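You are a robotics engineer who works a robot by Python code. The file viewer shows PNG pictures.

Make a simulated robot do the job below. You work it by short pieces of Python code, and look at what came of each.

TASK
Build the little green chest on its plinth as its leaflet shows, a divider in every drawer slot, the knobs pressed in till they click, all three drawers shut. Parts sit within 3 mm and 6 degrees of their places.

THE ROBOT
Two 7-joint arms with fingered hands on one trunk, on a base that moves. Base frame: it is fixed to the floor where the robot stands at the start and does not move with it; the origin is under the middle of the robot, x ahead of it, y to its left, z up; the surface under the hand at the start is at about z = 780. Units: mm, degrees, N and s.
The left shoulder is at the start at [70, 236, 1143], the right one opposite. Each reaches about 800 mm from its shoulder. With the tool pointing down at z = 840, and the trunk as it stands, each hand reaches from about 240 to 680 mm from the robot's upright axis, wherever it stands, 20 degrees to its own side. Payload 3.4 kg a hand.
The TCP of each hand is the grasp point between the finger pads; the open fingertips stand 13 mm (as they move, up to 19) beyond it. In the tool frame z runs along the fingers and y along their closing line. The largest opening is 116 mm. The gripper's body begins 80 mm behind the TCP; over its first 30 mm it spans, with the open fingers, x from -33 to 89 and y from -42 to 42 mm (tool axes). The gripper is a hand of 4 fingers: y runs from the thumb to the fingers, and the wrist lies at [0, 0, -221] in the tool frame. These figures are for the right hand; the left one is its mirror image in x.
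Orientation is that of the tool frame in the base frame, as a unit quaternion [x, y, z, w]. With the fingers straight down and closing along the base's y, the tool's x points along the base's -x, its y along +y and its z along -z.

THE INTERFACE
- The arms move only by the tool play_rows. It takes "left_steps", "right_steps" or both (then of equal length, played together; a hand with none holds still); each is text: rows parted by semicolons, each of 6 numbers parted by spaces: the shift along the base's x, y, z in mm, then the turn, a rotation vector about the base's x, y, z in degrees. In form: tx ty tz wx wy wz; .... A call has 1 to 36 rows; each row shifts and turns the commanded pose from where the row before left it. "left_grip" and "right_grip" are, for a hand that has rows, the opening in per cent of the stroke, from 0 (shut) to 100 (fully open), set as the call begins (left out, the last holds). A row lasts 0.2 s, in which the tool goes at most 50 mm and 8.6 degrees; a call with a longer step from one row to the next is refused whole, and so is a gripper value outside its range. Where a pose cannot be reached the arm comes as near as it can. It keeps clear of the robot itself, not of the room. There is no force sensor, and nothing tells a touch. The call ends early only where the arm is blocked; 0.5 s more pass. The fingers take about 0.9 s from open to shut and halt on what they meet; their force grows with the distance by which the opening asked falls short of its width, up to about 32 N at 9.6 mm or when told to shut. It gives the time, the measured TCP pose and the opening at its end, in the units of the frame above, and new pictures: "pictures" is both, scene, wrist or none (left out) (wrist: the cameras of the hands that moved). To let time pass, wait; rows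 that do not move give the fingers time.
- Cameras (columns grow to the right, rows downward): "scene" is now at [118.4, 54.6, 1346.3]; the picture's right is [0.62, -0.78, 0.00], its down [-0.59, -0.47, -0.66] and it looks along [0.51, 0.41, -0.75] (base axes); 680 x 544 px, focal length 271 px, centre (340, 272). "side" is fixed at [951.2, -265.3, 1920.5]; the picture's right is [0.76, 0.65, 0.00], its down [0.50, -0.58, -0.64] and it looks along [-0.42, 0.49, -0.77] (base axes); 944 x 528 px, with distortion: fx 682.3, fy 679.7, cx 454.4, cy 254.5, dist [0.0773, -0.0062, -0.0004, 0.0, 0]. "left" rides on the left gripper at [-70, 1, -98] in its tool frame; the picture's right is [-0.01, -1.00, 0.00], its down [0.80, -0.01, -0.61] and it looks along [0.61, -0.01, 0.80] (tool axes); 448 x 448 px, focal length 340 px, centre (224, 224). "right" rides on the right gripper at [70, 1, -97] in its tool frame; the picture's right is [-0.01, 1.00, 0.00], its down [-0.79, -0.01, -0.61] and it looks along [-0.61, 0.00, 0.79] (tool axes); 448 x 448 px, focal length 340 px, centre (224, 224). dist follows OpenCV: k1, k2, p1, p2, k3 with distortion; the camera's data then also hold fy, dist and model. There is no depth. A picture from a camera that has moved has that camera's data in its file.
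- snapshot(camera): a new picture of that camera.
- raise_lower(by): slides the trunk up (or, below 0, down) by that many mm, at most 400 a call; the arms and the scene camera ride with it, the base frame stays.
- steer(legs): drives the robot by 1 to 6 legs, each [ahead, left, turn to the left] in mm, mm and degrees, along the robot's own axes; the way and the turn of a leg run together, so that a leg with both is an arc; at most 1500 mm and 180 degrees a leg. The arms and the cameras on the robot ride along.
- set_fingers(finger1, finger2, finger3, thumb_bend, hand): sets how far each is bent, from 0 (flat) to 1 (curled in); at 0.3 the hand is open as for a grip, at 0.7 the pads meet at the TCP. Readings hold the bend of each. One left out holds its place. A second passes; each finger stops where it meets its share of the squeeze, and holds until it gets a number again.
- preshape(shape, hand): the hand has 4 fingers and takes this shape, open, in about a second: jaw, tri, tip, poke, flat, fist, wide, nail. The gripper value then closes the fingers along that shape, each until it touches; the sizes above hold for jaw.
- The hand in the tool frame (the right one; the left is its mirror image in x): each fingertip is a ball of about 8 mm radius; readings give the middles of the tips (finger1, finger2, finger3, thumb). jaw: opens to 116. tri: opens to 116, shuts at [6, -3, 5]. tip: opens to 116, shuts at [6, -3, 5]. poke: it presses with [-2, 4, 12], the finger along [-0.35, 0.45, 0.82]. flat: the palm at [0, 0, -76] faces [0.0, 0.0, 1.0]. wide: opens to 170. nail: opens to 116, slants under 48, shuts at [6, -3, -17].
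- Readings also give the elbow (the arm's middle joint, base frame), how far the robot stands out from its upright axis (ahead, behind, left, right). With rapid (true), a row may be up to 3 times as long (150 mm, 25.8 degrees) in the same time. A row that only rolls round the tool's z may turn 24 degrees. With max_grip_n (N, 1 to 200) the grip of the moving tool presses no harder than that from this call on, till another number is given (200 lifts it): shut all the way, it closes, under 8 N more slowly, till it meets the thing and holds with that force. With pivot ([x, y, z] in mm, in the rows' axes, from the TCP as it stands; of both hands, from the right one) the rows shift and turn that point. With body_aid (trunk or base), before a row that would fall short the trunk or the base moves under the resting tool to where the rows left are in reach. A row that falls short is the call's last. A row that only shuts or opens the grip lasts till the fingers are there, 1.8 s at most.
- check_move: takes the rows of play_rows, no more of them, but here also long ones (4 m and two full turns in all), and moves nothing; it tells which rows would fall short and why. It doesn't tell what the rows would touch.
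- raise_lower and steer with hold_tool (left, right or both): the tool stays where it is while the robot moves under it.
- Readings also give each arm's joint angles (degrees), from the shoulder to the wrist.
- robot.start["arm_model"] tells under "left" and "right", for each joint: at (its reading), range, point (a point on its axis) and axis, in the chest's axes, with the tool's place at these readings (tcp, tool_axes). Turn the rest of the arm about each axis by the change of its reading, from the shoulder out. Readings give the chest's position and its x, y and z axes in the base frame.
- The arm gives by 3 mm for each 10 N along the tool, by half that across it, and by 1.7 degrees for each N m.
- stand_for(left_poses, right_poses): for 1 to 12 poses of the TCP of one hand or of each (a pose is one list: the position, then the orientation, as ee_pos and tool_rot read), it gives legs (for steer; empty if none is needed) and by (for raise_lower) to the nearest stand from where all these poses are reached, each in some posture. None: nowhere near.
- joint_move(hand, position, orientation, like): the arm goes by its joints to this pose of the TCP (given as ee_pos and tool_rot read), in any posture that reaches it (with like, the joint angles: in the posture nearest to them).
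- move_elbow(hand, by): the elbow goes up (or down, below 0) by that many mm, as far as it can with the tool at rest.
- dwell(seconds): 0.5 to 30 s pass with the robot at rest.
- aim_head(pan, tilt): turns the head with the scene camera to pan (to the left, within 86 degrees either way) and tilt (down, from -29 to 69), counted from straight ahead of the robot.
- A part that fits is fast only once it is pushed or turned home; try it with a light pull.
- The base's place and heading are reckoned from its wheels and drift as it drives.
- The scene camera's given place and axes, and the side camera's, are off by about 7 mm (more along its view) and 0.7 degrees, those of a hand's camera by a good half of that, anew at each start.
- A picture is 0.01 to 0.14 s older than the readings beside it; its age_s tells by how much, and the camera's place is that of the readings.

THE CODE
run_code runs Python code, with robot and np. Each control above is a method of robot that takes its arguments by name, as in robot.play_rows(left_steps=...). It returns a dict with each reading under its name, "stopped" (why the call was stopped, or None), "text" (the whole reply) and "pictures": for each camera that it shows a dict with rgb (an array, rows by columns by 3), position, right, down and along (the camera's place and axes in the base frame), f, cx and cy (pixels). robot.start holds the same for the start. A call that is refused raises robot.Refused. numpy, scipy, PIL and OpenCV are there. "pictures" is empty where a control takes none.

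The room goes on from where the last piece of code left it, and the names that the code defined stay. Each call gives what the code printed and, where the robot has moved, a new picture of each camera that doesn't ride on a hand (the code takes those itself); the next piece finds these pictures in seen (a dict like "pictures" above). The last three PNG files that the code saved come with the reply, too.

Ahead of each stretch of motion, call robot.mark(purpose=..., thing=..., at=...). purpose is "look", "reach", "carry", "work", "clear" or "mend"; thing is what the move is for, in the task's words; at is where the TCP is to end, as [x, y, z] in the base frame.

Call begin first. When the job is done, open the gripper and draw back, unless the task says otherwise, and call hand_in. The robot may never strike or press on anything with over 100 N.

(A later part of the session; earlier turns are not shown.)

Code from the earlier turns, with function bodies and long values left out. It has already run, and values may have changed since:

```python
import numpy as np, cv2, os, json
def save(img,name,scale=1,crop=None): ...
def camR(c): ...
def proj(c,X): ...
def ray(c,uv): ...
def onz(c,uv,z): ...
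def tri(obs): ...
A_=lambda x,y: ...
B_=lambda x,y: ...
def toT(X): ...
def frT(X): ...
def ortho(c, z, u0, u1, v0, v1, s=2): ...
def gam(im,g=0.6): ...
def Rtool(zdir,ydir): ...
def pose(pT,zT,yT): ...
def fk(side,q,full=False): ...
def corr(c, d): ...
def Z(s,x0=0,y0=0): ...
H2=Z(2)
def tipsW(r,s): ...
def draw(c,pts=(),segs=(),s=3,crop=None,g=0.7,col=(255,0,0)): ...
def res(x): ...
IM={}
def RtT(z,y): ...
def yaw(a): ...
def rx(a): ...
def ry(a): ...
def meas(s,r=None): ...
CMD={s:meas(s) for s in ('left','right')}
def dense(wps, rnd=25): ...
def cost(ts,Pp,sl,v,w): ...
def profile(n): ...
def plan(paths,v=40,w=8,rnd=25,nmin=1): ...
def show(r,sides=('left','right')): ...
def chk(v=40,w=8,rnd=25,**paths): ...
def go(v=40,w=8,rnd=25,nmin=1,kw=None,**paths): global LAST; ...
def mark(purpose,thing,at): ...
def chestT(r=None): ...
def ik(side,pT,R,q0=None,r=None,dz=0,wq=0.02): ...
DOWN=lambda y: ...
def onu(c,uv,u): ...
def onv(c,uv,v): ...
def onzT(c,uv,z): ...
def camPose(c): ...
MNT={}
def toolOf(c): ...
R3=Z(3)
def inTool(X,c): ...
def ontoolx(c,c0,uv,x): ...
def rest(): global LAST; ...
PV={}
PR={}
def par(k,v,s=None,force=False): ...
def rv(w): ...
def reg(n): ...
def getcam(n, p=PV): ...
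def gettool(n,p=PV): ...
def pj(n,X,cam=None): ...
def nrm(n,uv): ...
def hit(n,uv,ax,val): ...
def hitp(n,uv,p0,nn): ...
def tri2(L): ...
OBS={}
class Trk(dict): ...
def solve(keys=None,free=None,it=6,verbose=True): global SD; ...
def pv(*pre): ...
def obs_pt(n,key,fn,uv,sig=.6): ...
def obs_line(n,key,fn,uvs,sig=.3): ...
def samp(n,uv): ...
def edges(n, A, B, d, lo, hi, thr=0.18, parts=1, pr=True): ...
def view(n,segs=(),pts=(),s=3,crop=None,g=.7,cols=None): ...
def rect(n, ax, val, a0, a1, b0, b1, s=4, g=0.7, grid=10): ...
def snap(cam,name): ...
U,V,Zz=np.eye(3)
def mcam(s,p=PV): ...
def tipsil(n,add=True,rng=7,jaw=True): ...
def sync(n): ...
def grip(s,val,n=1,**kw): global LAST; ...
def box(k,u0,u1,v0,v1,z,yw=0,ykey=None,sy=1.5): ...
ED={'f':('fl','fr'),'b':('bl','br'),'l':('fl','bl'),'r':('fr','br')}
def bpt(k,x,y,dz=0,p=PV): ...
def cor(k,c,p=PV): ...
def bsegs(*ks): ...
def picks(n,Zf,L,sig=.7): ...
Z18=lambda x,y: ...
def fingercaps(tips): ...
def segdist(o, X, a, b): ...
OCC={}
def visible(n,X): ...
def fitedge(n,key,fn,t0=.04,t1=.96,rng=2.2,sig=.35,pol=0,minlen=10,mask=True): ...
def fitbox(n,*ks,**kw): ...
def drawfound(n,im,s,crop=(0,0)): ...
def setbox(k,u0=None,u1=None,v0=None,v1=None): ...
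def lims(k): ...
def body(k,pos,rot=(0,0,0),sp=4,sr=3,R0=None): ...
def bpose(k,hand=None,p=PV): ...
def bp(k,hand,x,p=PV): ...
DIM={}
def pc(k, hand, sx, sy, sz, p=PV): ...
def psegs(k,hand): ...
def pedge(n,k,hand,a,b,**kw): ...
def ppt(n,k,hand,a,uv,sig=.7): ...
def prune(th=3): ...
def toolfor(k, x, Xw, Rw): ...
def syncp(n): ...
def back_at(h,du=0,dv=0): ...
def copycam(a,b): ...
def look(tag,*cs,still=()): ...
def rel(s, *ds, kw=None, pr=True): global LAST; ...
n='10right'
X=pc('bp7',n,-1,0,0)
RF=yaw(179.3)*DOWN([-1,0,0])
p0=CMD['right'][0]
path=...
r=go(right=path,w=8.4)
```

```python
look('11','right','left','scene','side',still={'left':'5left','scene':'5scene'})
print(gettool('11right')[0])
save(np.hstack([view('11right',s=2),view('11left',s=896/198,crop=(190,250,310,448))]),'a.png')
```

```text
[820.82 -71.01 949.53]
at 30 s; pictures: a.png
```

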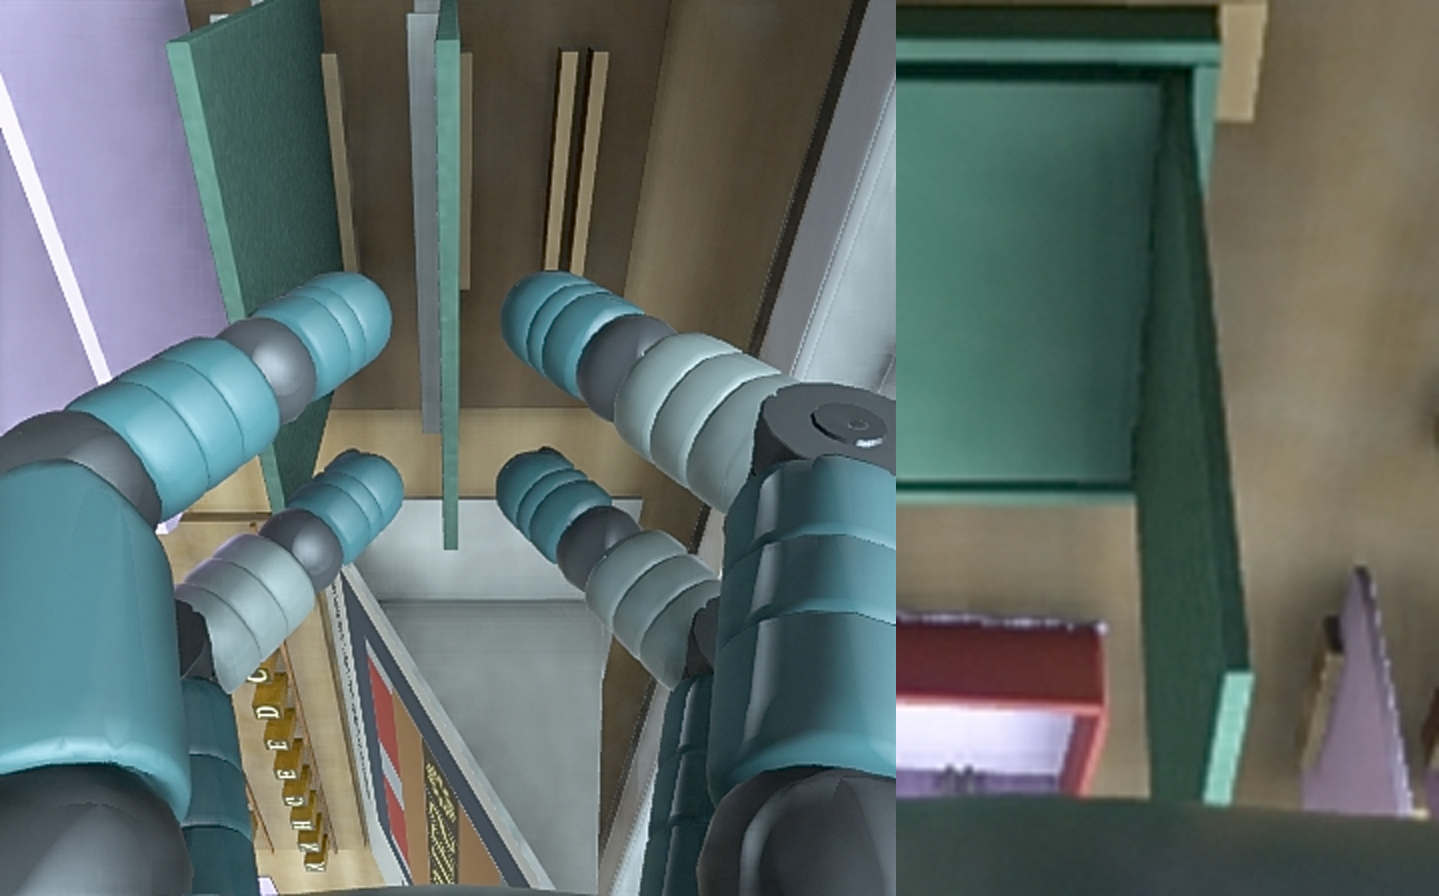

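```python
box('w2',818.3,822.3,-128,-14,922,yw=-.6);box('w1',774.8,778.8,-128,-14,922,yw=-.6);box('s2',731.5,735.5,-142,1,904,yw=-.6);box('s1',688,692,-142,1,904,yw=-.6)
for k in ('w1','w2','s1','s2'): PR[k+'.a']=(2,.1)
OBS[('c','w')]=lambda p:np.array([p['w1.z']-p['w2.z'],p['w1.b']-p['w2.b'],p['s1.z']-p['s2.z'],p['s1.b']-p['s2.b']])/.1
def ept(n,k,sy,uv,sig=.5): obs_pt(n,f'{k}.e{sy}',lambda p:bpt(k,0,sy*p[k+'.b'],0,p),uv,sig)
ept('11right','w2',1,H2(449,39.5));ept('11right','w2',-1,H2(451,548));ept('11right','w1',1,H2(177,41));ept('2right','w2',1,R3(628,578));ept('2right','w1',1,R3(839,578));ept('4right','w2',-1,H2(833,17),1)
for n in ('2right','3right','4right','11right'): OCC[n]=[]
solve(verbose=False)
for it in range(2):
    for n in ('2right','3right','11right'): fitbox(n,'w2:fb','w1:fb','s2:fb',rng=1.8)
    fitbox('2right','s1:fb',rng=1.8)
    solve()
pv('w1','w2','s1','s2','m_right');print(gettool('11right')[0])
print('ledge',tri2([('11right',H2(408,14)),('2right',R3(671,461))]))
print('back top',hit('11left',Z(896/198,190,250)(1240-896,672),'z',926.3))
```

```text
rms 0.73 n 310 bad: [(('5scene', 'jig:b'), [2.2, 3.1])]
rms 0.73 n 311 bad: [(('5scene', 'jig:b'), [2.2, 3.1]), (('2right', 's1:f'), [-0.2, -3.1])]
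w1.u=778.25±0.41  w1.v=-72.93±0.42  w1.a=1.94±0.04  w1.b=57.59±0.31  w1.z=921.08±0.70  w1.y=-0.68±0.11
w2.u=821.27±0.33  w2.v=-73.54±0.39  w2.a=1.90±0.04  w2.b=57.59±0.29  w2.z=921.07±0.70  w2.y=-0.70±0.09
s1.u=689.17±1.14  s1.v=-70.49±8.00  s1.a=1.86±0.08  s1.b=71.50±5.66  s1.z=902.53±1.47  s1.y=-0.38±0.38
s2.u=731.58±0.83  s2.v=-70.48±8.00  s2.a=2.00±0.10  s2.b=71.50±5.66  s2.z=902.53±1.47  s2.y=-0.61±0.24
m_right0=0.41±0.16  m_right1=-1.20±0.17  m_right2=0.67±0.23  m_right3=-0.49±0.06  m_right4=-0.18±0.06  m_right5=0.07±0.05
[820.64 -71.42 949.54]
ledge (array([813.05, -17.04, 870.99]), array([0.04, 0.04]))
back top [625.93 225.8  926.3 ]
at 30 s; pictures: none, as the robot has not moved
```

```python
OBS.pop(('5scene','jig:b'),None)
sync('11right');Rk=CMD['right'][1];print(np.degrees((Rk*RF.inv()).as_rotvec()))
r=go(right=[([820.5,-73.5,933],Rk),([820.5,-73.5,912.5],Rk)],v=16)
r=grip('right',0)
look('12','right')
mark('carry','side panel (right)',[565,68,915])
RS=yaw(90-.7)*DOWN([-1,0,0])
path=[([820.5,-73.5,1050],Rk),([650,15,1048],yaw(100)*DOWN([-1,0,0])),([566,36,1010],RS),([563,45,955],RS)]
chk(right=path,v=38)
r=go(right=[([820.5,-73.5,935],Rk)],v=12)
```

```text
[0.11 0.12 0.24]
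4 rows
right T [819.62 -73.24 913.  ] err [-0.88  0.26  0.5 ] rot err [-0.14  0.13  0.06] w 17.4 q [87.5, 43.7, -87.1, 69.7, -92.1, 90.4, -146.9] elbow [ 546.24 -211.97 1135.3 ]
t 31.6 stopped None chest z 1143.4
["right joints allow a turn about the tool's z of: [320.0, -20.0]"]
right T [820.99 -72.85 912.5 ] err [0.49 0.65 0.  ] rot err [-0.02 -0.06  0.06] w 0.0 q [87.4, 43.7, -87.1, 69.6, -92.1, 90.3, -147.0] elbow [ 546.24 -211.97 1135.3 ]
t 33.1 stopped None chest z 1143.4
[[18.7, 9.1, 3.5], [-18.8, 8.1, 4.2], [-19.0, -6.4, 4.2], [19.7, -5.2, 4.0]]
20 rows: every row is in reach
right fingertips at the last pose, as now bent (base frame): [[519.0, 266.0, 950.0], [483.0, 252.0, 950.0], [478.0, 264.0, 951.0], [514.0, 278.0, 951.0]]
2 rows
right T [819.72 -73.28 935.4 ] err [-0.78  0.22  0.4 ] rot err [-0.02 -0.06  0.06] w 0.0 q [89.5, 43.7, -86.3, 69.6, -91.5, 93.0, -146.9] elbow [ 545.52 -211.12 1145.6 ]
t 34.1 stopped None chest z 1143.4
["right joints allow a turn about the tool's z of: [320.0, -20.0]"]
at 34 s; pictures: scene, side
```

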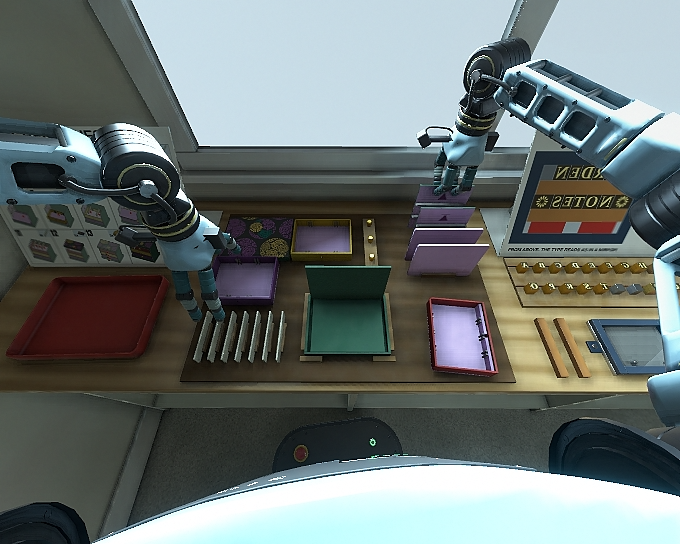

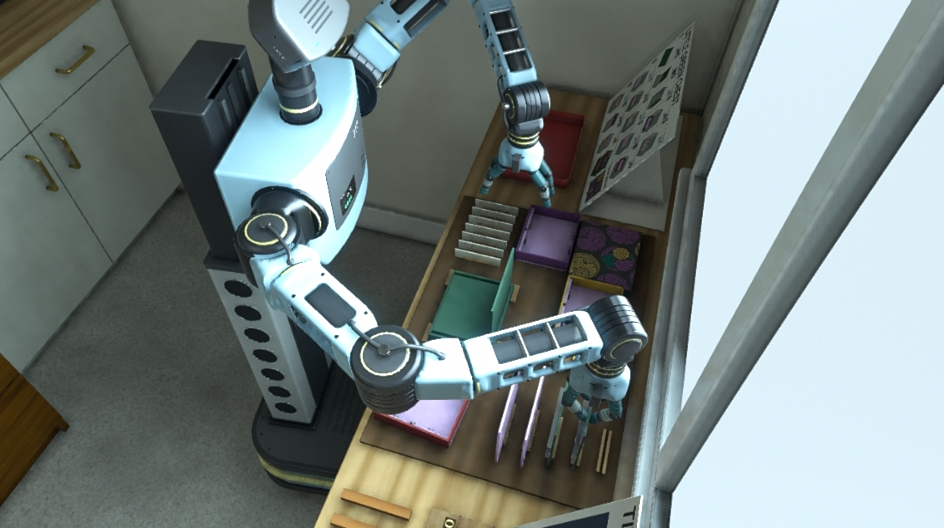

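```python
path=[([820.5,-73.5,1068],Rk),([650,15,1062],yaw(104)*DOWN([-1,0,0])),([566,36,1015],RS),([563,47,955],RS)]
r=go(right=path,v=38)
```

```text
19 rows
right T [562.11  48.55 952.6 ] err [-0.89  1.55 -2.4 ] rot err [ 0.   0.  -0.1] w 0.0 q [97.6, 54.1, -90.7, 134.2, -83.0, 90.7, -2.4] elbow [ 514.81 -255.9  1167.3 ]
t 38.4 stopped None chest z 1142.8
["right joints allow a turn about the tool's z of: [170.0, -170.0]"]
at 38 s; pictures: scene, side
```

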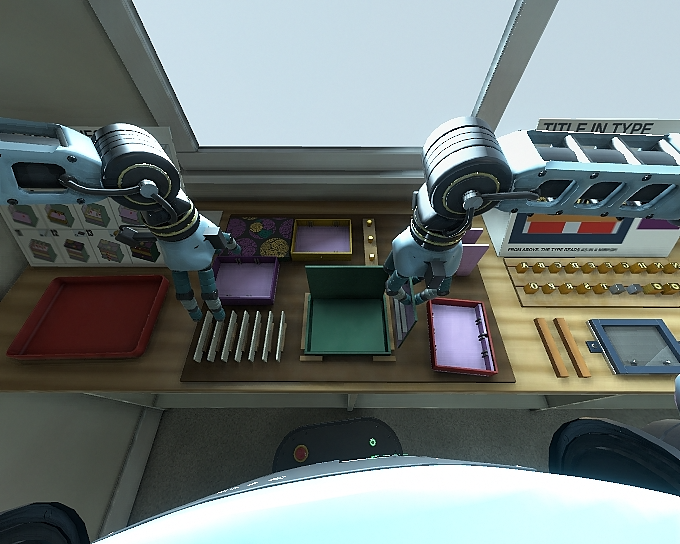

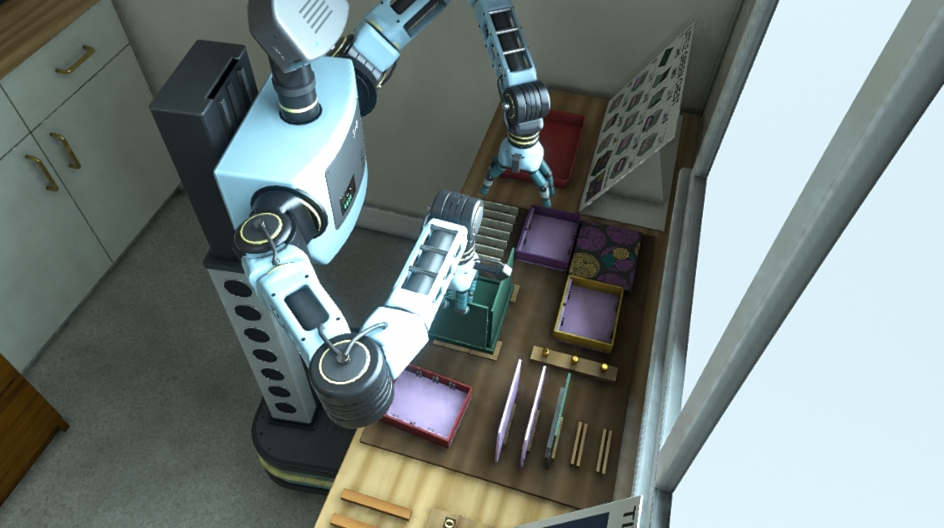

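```python
look('13','right','left','scene',still={'left':'5left','scene':'5scene'})
par('SP.W',115.2,.4);par('SP.H',136,1.5);par('SP.T',3.9,.1);DIM['rp']='SP'
body('rp',[0,1.5,-8.5],sp=(1.5,2,1.5),sr=(3,.7,1))
save(np.hstack([view('13right',psegs('rp','13right'),s=1.8),view('13left',psegs('rp','13right'),s=1.8*448/168,crop=(110,280,275,448))]),'a.png')
save(view('13scene',psegs('rp','13right'),s=7,crop=(295,245,455,375)),'b.png')
```

```text
at 38 s; pictures: a.png, b.png
```

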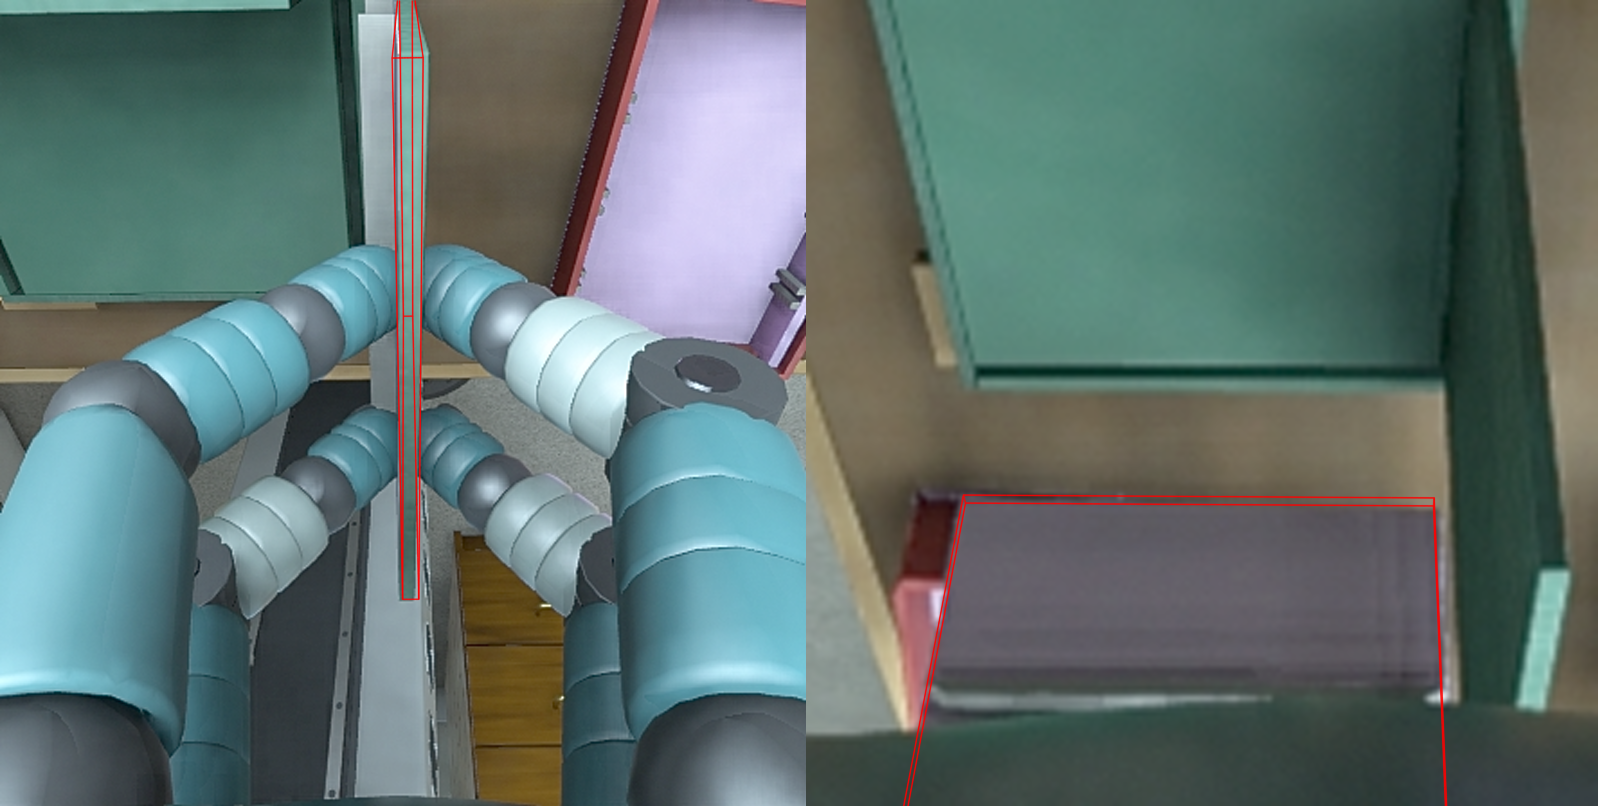

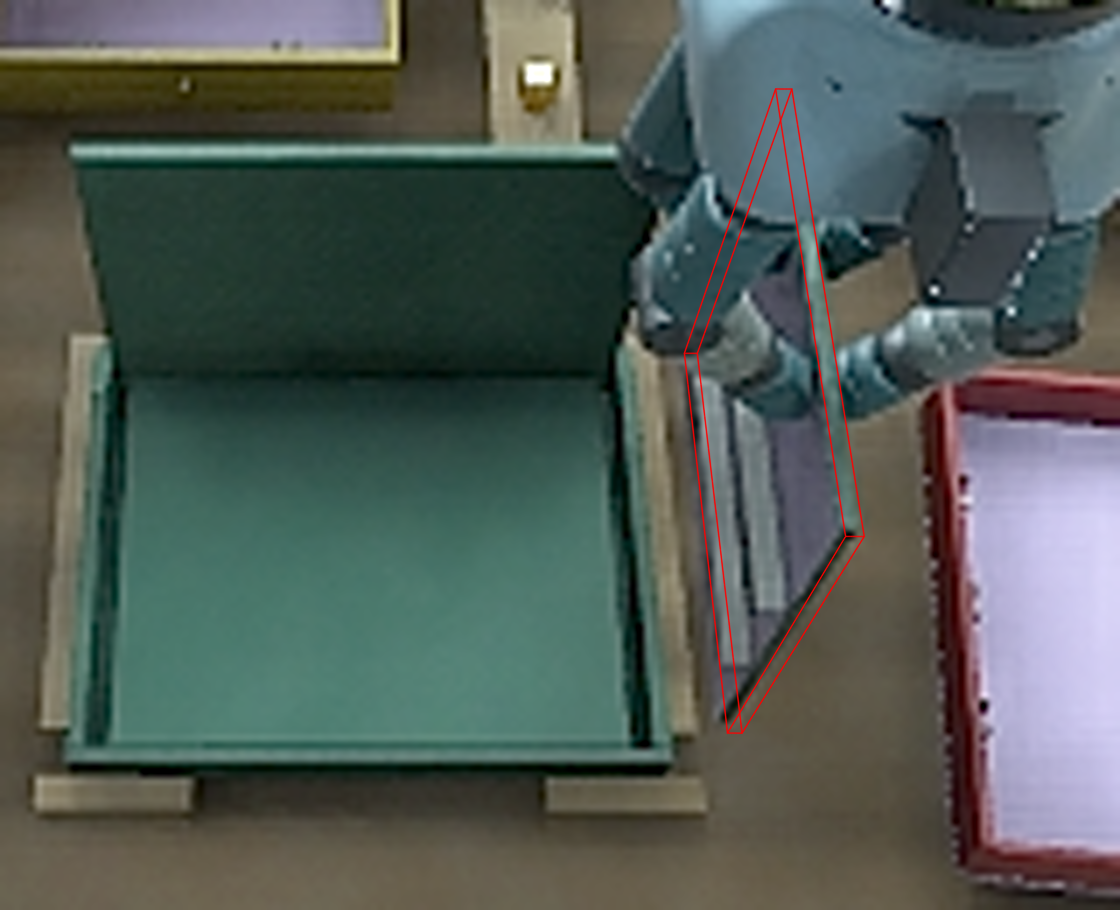

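```python
h='13right';PV['rp.r0']=1.3;PV['rp.p0']=1;PV['rp.p1']=2
ppt(h,'rp',h,(1,0,0),Z(1.8)(413,52),.7);ppt(h,'rp',h,(-1,0,0),Z(1.8)(409,600),.7)
# standing back panel
body('BK',[625,145,925.5],R0=(yaw(-.7)*DOWN([-1,0,0])).as_matrix(),sp=2,sr=(1.5,.3,.5));DIM['BK']='BP';PR['BP.H']=(136,1)
ppt('11left','BK',None,(-1,0,0),Z(896/198,190,250)(1240-896,672));ppt('13scene','BK',None,(-1,0,0),Z(7,295,245)(70,150))
solve(verbose=False)
for it in range(3):
    OCC[h]=[(505,622,46,56,825,962),(623,628,66,223,800,926)];OCC['13left']=OCC[h];OCC['13scene']=OCC[h];OCC['11left']=OCC['11scene']=OCC[h][1:]
    fitbox(h,'flo:frl','out:f','red:b','jig:f',rng=2.5)
    for n in ('11left','13left'): fitbox(n,'pur:frb','flo:lf','rim:l','out:lf','jig:l')
    for n in ('11scene','13scene'): fitbox(n,'flo:l','jig:lr','mat:fr','red:fb',rng=1.5,sig=.4)
    for sy in (-1,1): pedge(h,'rp',h,(1,sy,0),(-1,sy,0),rng=3,mask=False,t0=.03,t1=.3 if sy>0 else .95)
    pedge('13left','rp',h,(1,-1,1),(-1,-1,1),mask=False,t0=.05,t1=.6,rng=2);pedge('13left','rp',h,(1,-1,1),(1,-1,0),mask=False,t1=.25,rng=2.5);pedge('13left','rp',h,(-1,-1,1),(-1,-1,0),mask=False,t1=.25,rng=2.5)
    pedge('13scene','rp',h,(1,-1,1),(-1,-1,1),mask=False,t0=.3,rng=1.5)
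    pedge('11left','BK',None,(-1,-1,1),(-1,-1,0),mask=False,t0=.2);pedge('11left','BK',None,(1,1,1),(1,1,0),mask=False,t0=.2,t1=.55)
    pedge(h,'BK',None,(1,1,0),(-1,1,0),mask=False,t0=.03,t1=.45,rng=4);pedge('11scene','BK',None,(-1,1,0),(-1,1,1),mask=False,t1=.8,rng=1.5);pedge('11scene','BK',None,(1,1,0),(1,1,1),mask=False,t1=.8,rng=1.5)
    solve(verbose=it==2)
print([k[1] for k in OBS if k[0] in(h,'13left','13scene') ])
pv('rp','SP','BK','BP')
for k in ('flo','rim','out'): print(k,lims(k))
for a in [(-1,0,1),(1,0,1),(-1,0,0),(1,0,0)]: print(a,pc('rp',h,*a))
print('back front face, right end: top',pc('BK',None,1,1,0),'bottom',pc('BK',None,1,1,1))
print('groove ends',bpt('flo',-PV['flo.a'],-76.2),bpt('flo',PV['flo.a'],-76.2))
edges(h,bpt('flo',-30,-73),bpt('flo',30,-73),V,-8,3)
```

```text
rms 0.74 n 362 bad: [(('c', 'z1'), [0.5, -0.1, -0.0, -3.1]), (('2right', 's1:f'), [-0.2, -3.1])]
['rp(1, 0, 0)', 'rp(-1, 0, 0)', 'BK(-1, 0, 0)', 'flo:f', 'flo:l', 'out:f', 'red:b', 'jig:f', 'pur:f', 'pur:r', 'pur:b', 'flo:l', 'flo:f', 'rim:l', 'out:l', 'out:f', 'jig:l', 'flo:l', 'jig:l', 'jig:r', 'mat:f', 'mat:r', 'red:f', 'red:b', 'rp(1, -1, 0)(-1, -1, 0)', 'rp(1, 1, 0)(-1, 1, 0)', 'rp(1, -1, 1)(-1, -1, 1)', 'rp(1, -1, 1)(1, -1, 0)', 'rp(-1, -1, 1)(-1, -1, 0)', 'rp(1, -1, 1)(-1, -1, 1)', 'BK(1, 1, 0)(-1, 1, 0)']
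rp.p0=0.33±0.24  rp.r0=-0.65±0.28  rp.p1=1.36±0.10  rp.r1=-0.42±0.19  rp.p2=-8.55±0.46  rp.r2=0.82±0.10
SP.W=115.54±0.30  SP.H=134.68±0.70  SP.T=3.93±0.07
BK.p0=625.09±0.30  BK.r0=-0.12±0.45  BK.p1=144.64±0.63  BK.r1=0.14±0.17  BK.p2=925.20±0.89  BK.r2=0.02±0.11
BP.W=155.99±0.55  BP.H=134.82±0.74  BP.T=3.82±0.06
flo [507.22 622.02  71.75 217.95 804.31]
rim [507.22 628.21  65.26 223.81 804.37]
out [502.76 633.03  60.2  229.5  804.3 ]
(-1, 0, 1) [503.84  47.44 827.46]
(1, 0, 1) [619.34  44.25 826.57]
(-1, 0, 0) [504.92  48.84 962.13]
(1, 0, 0) [620.41  45.65 961.25]
back front face, right end: top [622.25  66.67 925.37] bottom [621.93  66.4  790.55]
groove ends [506.24  69.4  804.31] [621.03  67.92 804.31]
13right [563.7  71.9 804.3] -7.65(-8.0) -6.49(-7.7) -5.55(+3.5) -2.07(-2.0) -1.28(+2.2) -0.60(-1.8) 0.26(+7.5)
at 38 s; pictures: none, as the robot has not moved
```

```python
a=view('13scene',psegs('rp',h)+bsegs('flo'),s=14,crop=(375,305,425,360),g=.5);b=view('13scene',s=14,crop=(375,305,425,360),g=.5)
c=view(h,psegs('rp',h)+bsegs('flo','rim'),s=7,crop=(170,0,270,50),g=.6);d=view(h,s=7,crop=(170,0,270,50),g=.6)
save(np.vstack([np.hstack([a,b]),np.hstack([c,d])]),'a.png')
def inbody(k,hand,n,A,B,d,lo,hi,**kw):
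    t,R=bpose(k,hand);return edges(n,t+R@np.array(A,float),t+R@np.array(B,float),R@np.array(d,float),lo,hi,**kw)
inbody('rp',h,h,[50,0,50],[20,0,50],[0,1,0],-12,0,thr=.3)
o=edges('11right',bpt('w2',0,50,-50),bpt('w2',0,0,-50),U,-12,0,thr=.3);o=edges('2right',bpt('w2',0,50,-50),bpt('w2',0,-20,-50),U,-12,0,thr=.3)
```

```text
13right [597.3  45.8 911.4] -11.32(+8.9) -10.62(+16.7) -3.68(-13.5) -3.07(+13.7) -2.48(-5.0)
11right [821.6 -48.6 871. ] -9.30(+12.1) -2.85(+4.7)
2right [821.5 -58.6 871. ] -9.12(+8.0) -2.08(-6.0) -0.16(+2.8)
at 38 s; pictures: a.png
```

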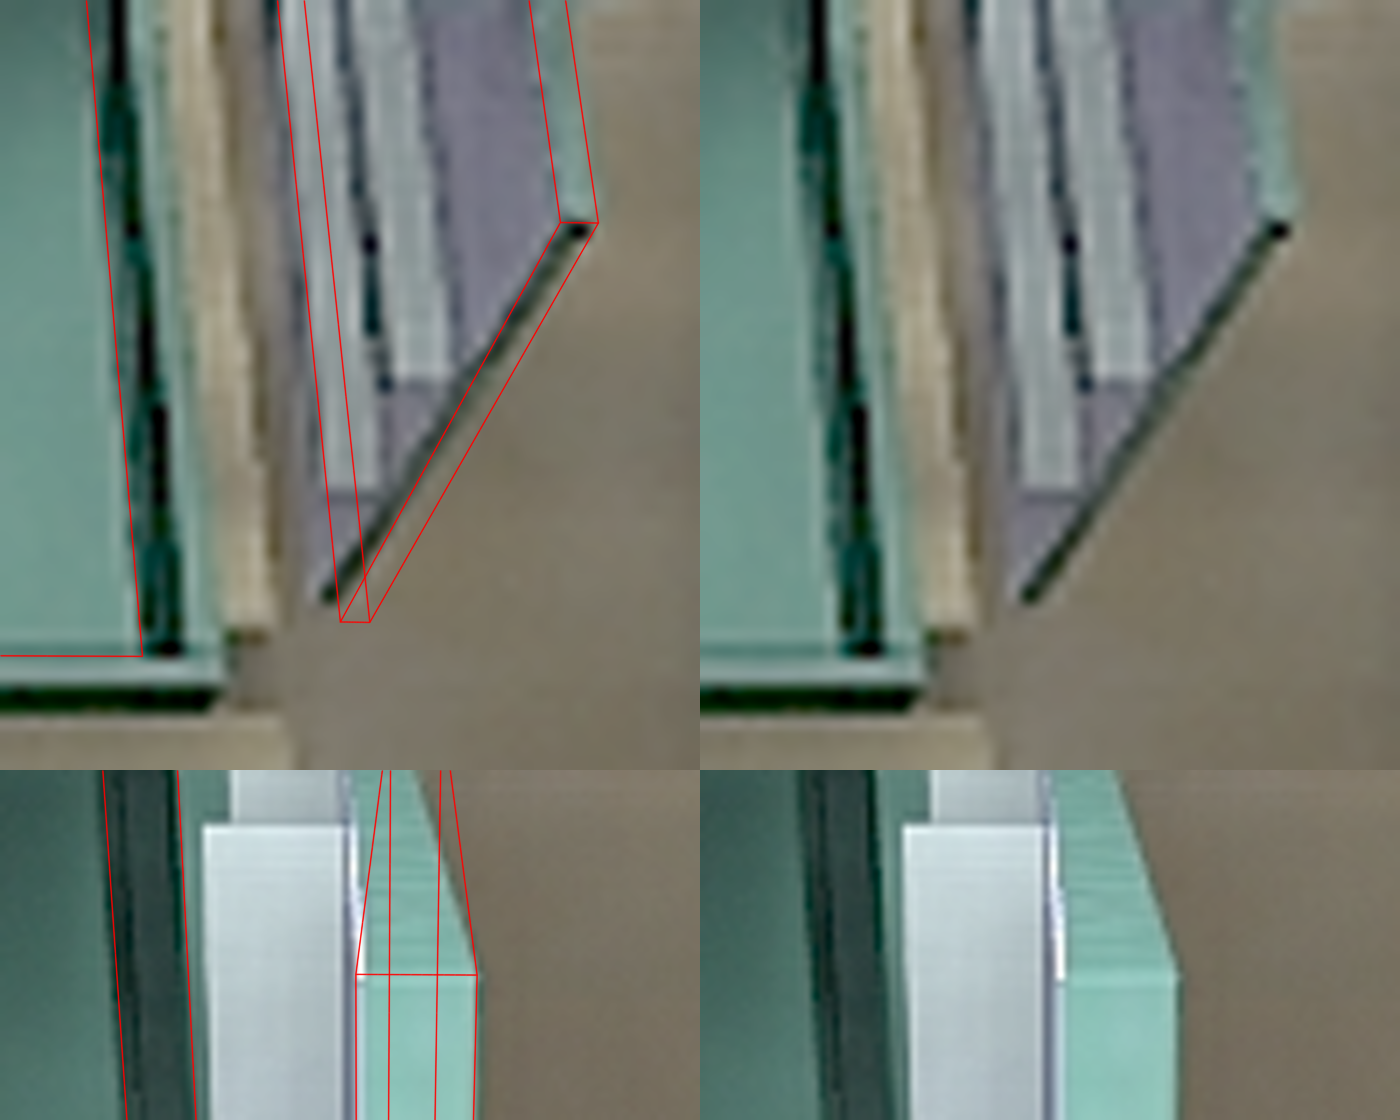

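```python
for k in [k for k in OBS if k[0] in('13left','13scene') and k[1].startswith('rp')]: del OBS[k]
ppt('13scene','rp',h,(-1,0,1),Z(14,375,305)(325,603),.5)
Z7=Z(7,170,0)
obs_line(h,'rp.rear',lambda p:(pc('rp',h,1,1,0,p),pc('rp',h,1,1,1,p)),[Z7(414,2),Z7(477,200)],.4)
PV['rp.r0']=1.6;PV['rp.r1']=.5
par('LG.y',-9.2,.3);par('LG.z',50,1.5)
for it in range(3):
    fitedge(h,'rp.ledge',lambda p:(bp('rp',h,[55,p['LG.y'],p['LG.z']],p),bp('rp',h,[15,p['LG.y'],p['LG.z']],p)),mask=False,rng=2)
    if it:
        print(pedge('13left','rp',h,(1,-1,1),(-1,-1,1),mask=False,t0=.05,t1=.6,rng=2),pedge('13left','rp',h,(1,-1,1),(1,-1,0),mask=False,t1=.25,rng=2.5),pedge('13left','rp',h,(-1,-1,1),(-1,-1,0),mask=False,t1=.25,rng=2.5))
    solve(verbose=it==2)
pv('rp','SP','LG')
for a in [(-1,0,1),(1,0,1),(-1,0,0),(1,0,0)]: print(a,pc('rp',h,*a))
save(np.hstack([view('13scene',psegs('rp',h),s=9,crop=(375,305,425,360),g=.5),view('13left',psegs('rp',h),s=495/70,crop=(130,365,260,435))]),'a.png')
```

```text
[ 0.02 -1.53] [-0.11 -2.11] [-0.6   1.15]
[-0.16 -0.07] [-0.18 -1.22] [-0.68  1.  ]
rms 0.76 n 364 bad: [(('c', 'z1'), [0.5, -0.1, -0.0, -3.2]), (('2right', 's1:f'), [-0.2, -3.1]), (('13left', 'rp(1, -1, 1)(1, -1, 0)'), [-3.1, -3.8]), (('13left', 'rp(-1, -1, 1)(-1, -1, 0)'), [4.2, 1.5])]
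rp.p0=0.28±0.24  rp.r0=1.26±0.16  rp.p1=1.34±0.10  rp.r1=0.44±0.20  rp.p2=-9.18±0.45  rp.r2=0.82±0.10
SP.W=116.12±0.32  SP.H=133.68±0.66  SP.T=3.90±0.07
LG.y=-8.91±0.16  LG.z=50.31±1.48
(-1, 0, 1) [505.77  52.01 828.47]
(1, 0, 1) [621.84  48.82 829.29]
(-1, 0, 0) [504.74  48.99 962.11]
(1, 0, 0) [620.81  45.79 962.93]
at 38 s; pictures: a.png
```

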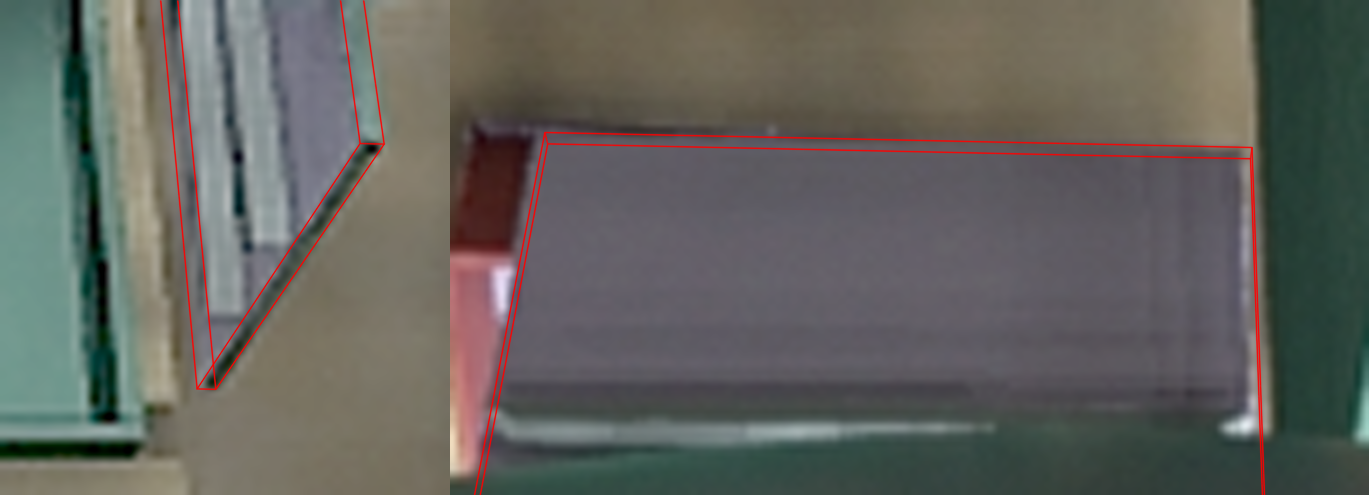

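```python
for k in ('rp(1, -1, 1)(1, -1, 0)','rp(-1, -1, 1)(-1, -1, 0)'): OBS.pop(('13left',k),None)
OBS.pop(('2right','s1:f'),None);solve();pv('rp','SP')
sync(h)
def side_at(k,sg,hh,du=0,dv=0): return toolfor(k,[0,0,PV['SP.H']],bpt('flo',0.9+du,sg*76.2+dv,hh),yaw(90+PV['flo.y'])*DOWN([-1,0,0]))
print(side_at('rp',-1,5,-2.2)[0])
r=go(right=[side_at('rp',-1,14,-2.2,-3),side_at('rp',-1,5,-2.2)],v=10,rnd=6)
look('14','right','left','scene',still={'left':'5left','scene':'5scene'})
h='14right'
def localize(n,*ks,rng=2.5,it=2,**kw):
    for _ in range(it):
        fitbox(n,*ks,rng=rng,**kw);solve([k for k in OBS if k[0]==n],free=lambda u:u.startswith('i_'+n+'_'),verbose=False);rng=min(rng,1.8)
    L=[k for k in OBS if k[0]==n];print(n,[k[1] for k in L],'rms',np.sqrt(np.mean(np.concatenate([OBS[k](PV) for k in L])**2)).round(2),gettool(n)[0] if IM[n]['cam'] in MNT else '')
OCC[h]=[(505,622,66,78,809,945),(623,628,66,223,800,926)];OCC['14left']=OCC['14scene']=OCC[h]
localize(h,'flo:fl','out:fr','red:b','jig:fr');localize('14left','pur:frb','flo:lf','rim:l','out:lf','jig:l');localize('14scene','flo:l','jig:lr','mat:fr','red:fb',rng=1.5,sig=.4)
for a in [(-1,0,1),(1,0,1),(1,0,0)]: print(a,pc('rp',h,*a))
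print('groove ends',bpt('flo',-PV['flo.a'],-76.2),bpt('flo',PV['flo.a'],-76.2))
save(np.hstack([view('14scene',psegs('rp',h),s=9,crop=(365,305,415,360),g=.5),view('14left',psegs('rp',h),s=495/70,crop=(130,335,260,405))]),'a.png')
```

```text
rms 0.72 n 361 bad: [(('c', 'z1'), [0.5, -0.1, -0.0, -3.1])]
rp.p0=0.72±0.27  rp.r0=1.08±0.16  rp.p1=1.36±0.10  rp.r1=0.03±0.30  rp.p2=-9.36±0.52  rp.r2=0.82±0.10
SP.W=115.15±0.38  SP.H=133.99±0.73  SP.T=3.90±0.07
[561.56  69.86 933.84]
4 rows
right T [561.73  70.07 936.9 ] err [0.16 0.21 3.06] rot err [0.2  0.26 0.05] w 0.0 q [95.7, 47.9, -92.3, 131.8, -85.7, 89.7, 0.4] elbow [ 533.04 -231.65 1162.9 ]
t 39.8 stopped None chest z 1142.8
["right joints allow a turn about the tool's z of: [170.0, -170.0]"]
14right ['flo:l', 'out:f', 'red:b', 'jig:f', 'jig:r'] rms 0.94 [558.97  70.8  936.85]
14left ['pur:f', 'pur:r', 'pur:b', 'flo:l', 'flo:f', 'rim:l', 'out:l', 'out:f', 'jig:l'] rms 0.35 [598.42 372.74 931.1 ]
14scene ['flo:l', 'jig:l', 'jig:r', 'mat:f', 'mat:r', 'red:f', 'red:b'] rms 0.33 
(-1, 0, 1) [501.58  70.89 812.5 ]
(1, 0, 1) [616.72  69.36 811.98]
(1, 0, 0) [617.31  68.82 945.96]
groove ends [506.19  69.4  804.23] [621.    67.92 804.23]
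at 40 s; pictures: scene, side, a.png
```

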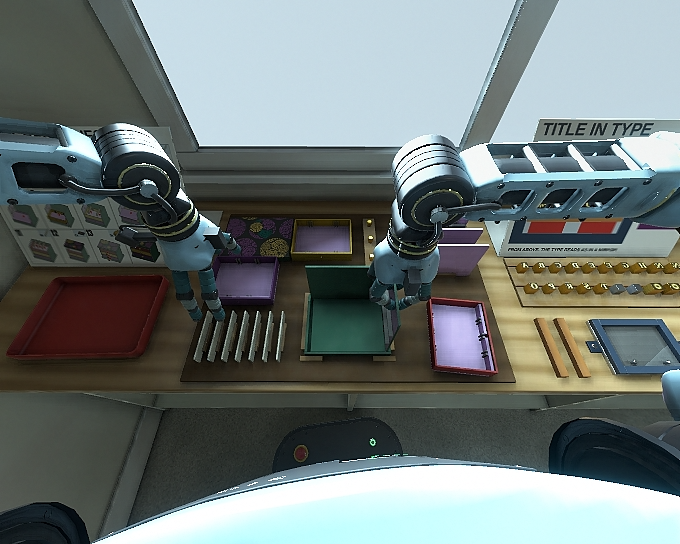

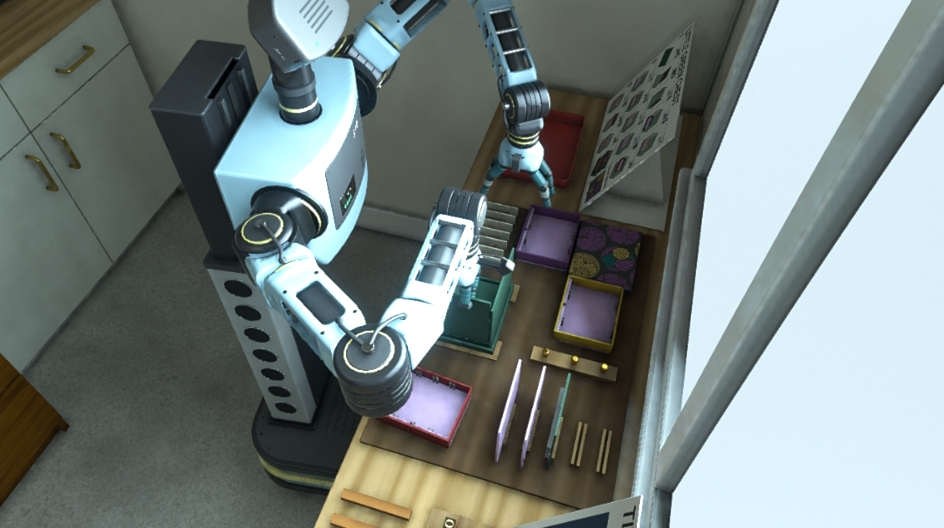

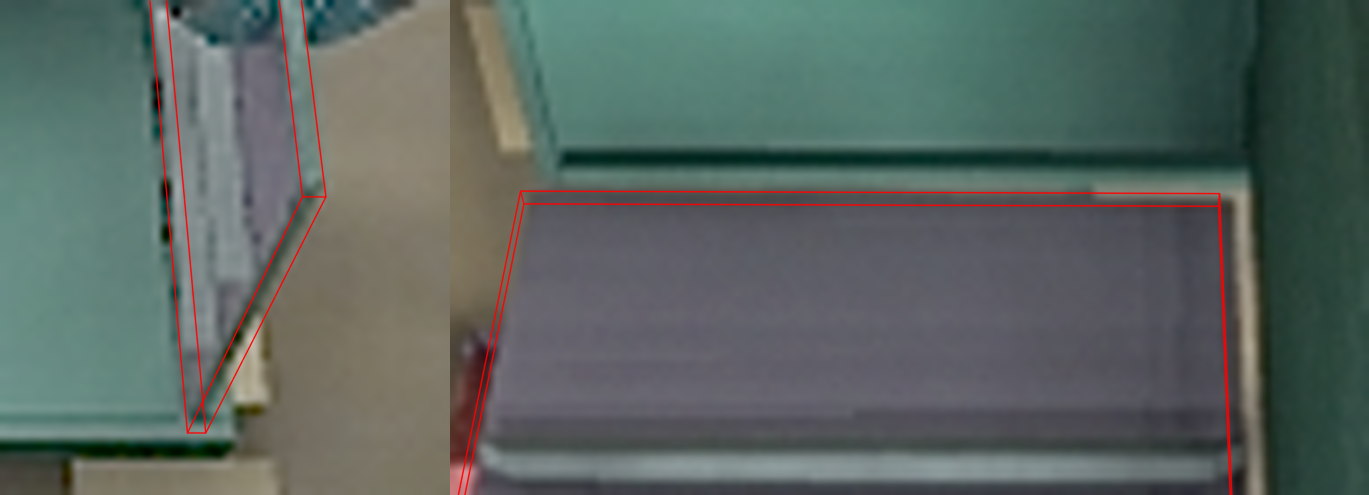

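```python
for k in [k for k in OBS if k[0]==h]: print(k[1],OBS[k](PV))
im=view(h,s=5,crop=(100,0,300,190),g=.6);im2=drawfound(h,view(h,bsegs('flo')+psegs('BK',None),s=5,crop=(100,0,220,190),g=.6),5,np.array([100,0]))
save(np.hstack([im,im2]),'a.png')
o=edges('14left',pc('rp',h,1,-1,.97),pc('rp',h,1,-1,.72),U,-5,9)
o=edges('14left',pc('rp',h,-1,-1,.97),pc('rp',h,-1,-1,.82),U,-5,9)
```

```text
flo:l [-0.07 -0.44]
out:f [ 0.91 -0.85]
red:b [0.97 1.25]
jig:f [-0.44 -1.96]
jig:r [-0.3  -0.75]
14left [616.8  71.2 832.8] 2.33(+5.4) 5.10(-7.0) 6.91(+1.8)
14left [501.7  72.8 826.6] -4.57(-0.1) -3.64(-0.1) 1.29(+0.5)
at 40 s; pictures: a.png
```

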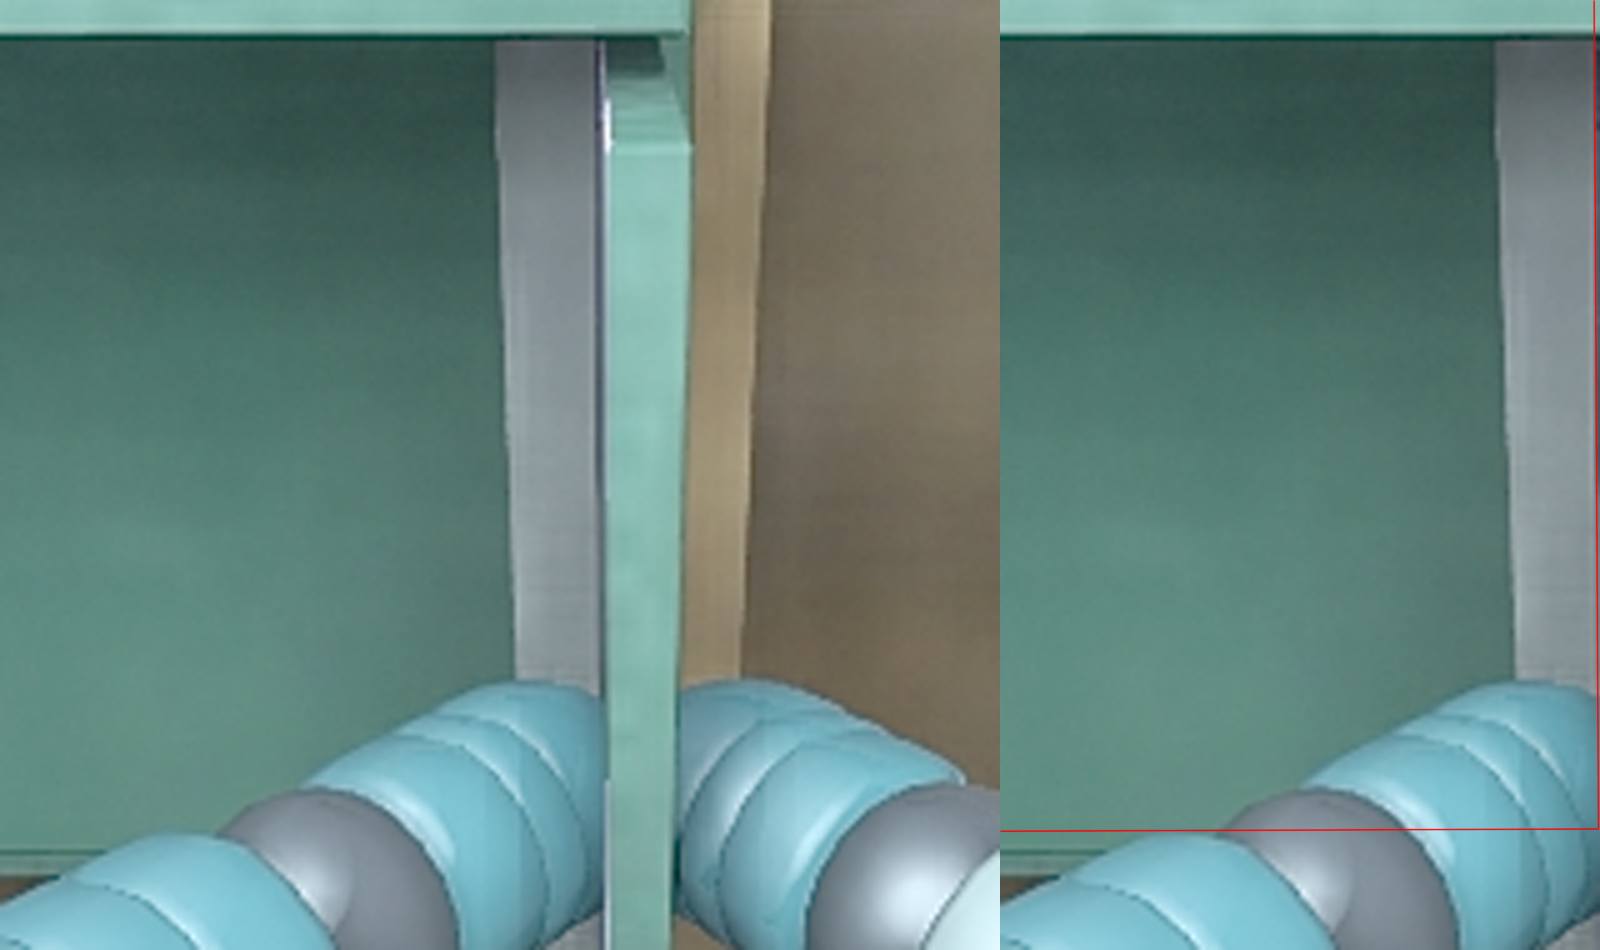

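```python
def boxfns(*ks):
    out={}
    for k in ks:
        if isinstance(k,dict): out.update(k);continue
        k,*e=k.split(':')
        for ed in (e[0] if e else 'fblr'): out[f'{k}:{ed}']=lambda p,k=k,ed=ed:(cor(k,ED[ed][0],p),cor(k,ED[ed][1],p))
    return out
def topedge(k,sy): return {f'{k}top{sy}':lambda p:(pc(k,None,1,sy,0,p),pc(k,None,-1,sy,0,p))}
def gradimg(n):
    c=IM[n]
    if 'gx' not in c:
        f=cv2.GaussianBlur(np.sqrt(c['f32']+1),(0,0),.6);c['gx']=cv2.Sobel(f,cv2.CV_32F,1,0,ksize=1)/2;c['gy']=cv2.Sobel(f,cv2.CV_32F,0,1,ksize=1)/2
    return c['gx'],c['gy']
def edgescore(n,X,dirv,shifts):
    gx,gy=gradimg(n);uv=pj(n,X[None]-shifts[:,None]).astype(np.float32);t=pj(n,X+dirv*1e-3)-pj(n,X);t/=np.linalg.norm(t,axis=1)[:,None]
    g=cv2.remap(gx,uv[...,0],uv[...,1],cv2.INTER_LINEAR)*-t[None,:,1,None]+cv2.remap(gy,uv[...,0],uv[...,1],cv2.INTER_LINEAR)*t[None,:,0,None]
    return np.linalg.norm(g.mean(1),axis=1)
def localize(n,*ks,rng=1.5,span=3.6,sig=.35,pr=True):
    for k in [k for k in OBS if k[0]==n and not k[1].startswith('tip')]: del OBS[k]
    fns=boxfns(*ks)
    if span:
        g=np.arange(-span,span+.01,.4);S=np.stack(np.meshgrid(g,g,g[::2]),-1).reshape(-1,3);sc=np.zeros(len(S));cur=np.array([PV[f'i_{n}_{i}'] for i in range(3)])
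        for key,fn in fns.items():
            A,B=fn(PV);X=A+(B-A)*np.linspace(.04,.96,50)[:,None];ok=visible(n,X)
            if ok.sum()<4: continue
            e=edgescore(n,X[ok],B-A,S-cur);sc+=e/(e.max()+.15)*min(1,ok.sum()/10)
        sc-=.045*(S**2).sum(1);b=S[sc.argmax()]
        for i in range(3): PV[f'i_{n}_{i}']=b[i]
    for _ in range(2):
        for key,fn in fns.items(): fitedge(n,key,fn,rng=rng,sig=sig)
        solve([k for k in OBS if k[0]==n],free=lambda u:u.startswith('i_'+n+'_'),verbose=False)
    L=[k for k in OBS if k[0]==n]
    if pr: print(n,[k[1] for k in L],'rms',np.sqrt(np.mean(np.concatenate([OBS[k](PV) for k in L])**2)).round(2),'shift',np.array([PV[f'i_{n}_{i}'] for i in range(3)]),gettool(n)[0] if IM[n]['cam'] in MNT else '')
OCC[h]=[(505,620,66,78,809,945)]
localize(h,'flo:fl','out:fr','red:b','jig:fr',topedge('BK',1))
for a in [(-1,0,1),(1,0,1),(1,0,0)]: print(a,pc('rp',h,*a))
print('groove ends',bpt('flo',-PV['flo.a'],-76.2),bpt('flo',PV['flo.a'],-76.2))
o=edges('14scene',pc('rp',h,-1,0,.95),pc('rp',h,-1,0,.5),V,-6,6)
o=edges('14left',pc('rp',h,1,-1,1),pc('rp',h,.6,-1,1),Zz,-4,4)
```

```text
14right ['flo:f', 'flo:l', 'out:f', 'red:b', 'jig:f', 'jig:r', 'BKtop1'] rms 0.52 shift [ 0.42  0.78 -0.89] [561.84  70.76 936.84]
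(-1, 0, 1) [504.6   70.84 812.42]
(1, 0, 1) [619.74  69.22 812.04]
(1, 0, 0) [620.17  68.73 946.02]
groove ends [506.19  69.4  804.23] [621.    67.92 804.23]
14scene [504.7  70.7 849.3] -1.21(-5.2) 0.60(+3.6)
14left [608.3  71.3 812.1] -3.71(+2.6) 0.89(-3.8)
at 40 s; pictures: none, as the robot has not moved
```

```python
sync(h)
r=rel('right',(2,-.8,-2.5),(1.1,-.4,-3))
look('15','right','left',still={'left':'5left'})
h='15right';OCC[h]=[(505,622,66,78,806,941)];OCC['15left']=OCC[h]
localize(h,'flo:fl','out:fr','red:b','jig:fr',topedge('BK',1));localize('15left','pur:frb','flo:lf','rim:l','out:lf','jig:l',span=0)
for a in [(-1,0,1),(1,0,1),(1,0,0)]: print(a,pc('rp',h,*a))
o=edges('15left',pc('rp',h,1,-1,.97),pc('rp',h,1,-1,.72),U,-5,6)
save(np.hstack([view(h,s=5,crop=(180,0,280,99),g=.6),view('15left',psegs('rp',h),s=495/70,crop=(130,335,260,405))]),'a.png')
```

```text
right T [564.49  67.9  931.7 ] err [-0.45 -1.66  0.36] rot err [-0.    0.07  0.12] w 0.0 q [95.1, 48.3, -92.9, 131.4, -86.6, 89.3, -0.3] elbow [ 532.85 -233.85 1159.1 ]
t 40.7 stopped None chest z 1142.8
15right ['flo:f', 'flo:l', 'out:f', 'out:r', 'red:b', 'jig:f', 'jig:r', 'BKtop1'] rms 1.42 shift [-0.8   0.99 -0.48] [563.85  69.23 931.07]
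15left ['pur:f', 'pur:r', 'pur:b', 'flo:l', 'flo:f', 'rim:l', 'out:l', 'out:f', 'jig:l'] rms 0.33 shift [-0.28 -0.06  0.56] [598.46 372.76 931.05]
(-1, 0, 1) [506.83  69.3  806.55]
(1, 0, 1) [621.96  67.55 806.38]
(1, 0, 0) [622.15  67.14 940.37]
15left [622.   69.4 827.2] -3.10(-1.1) -1.57(+1.1) 0.18(-2.4) 1.84(+1.0)
at 41 s; pictures: scene, side, a.png
```

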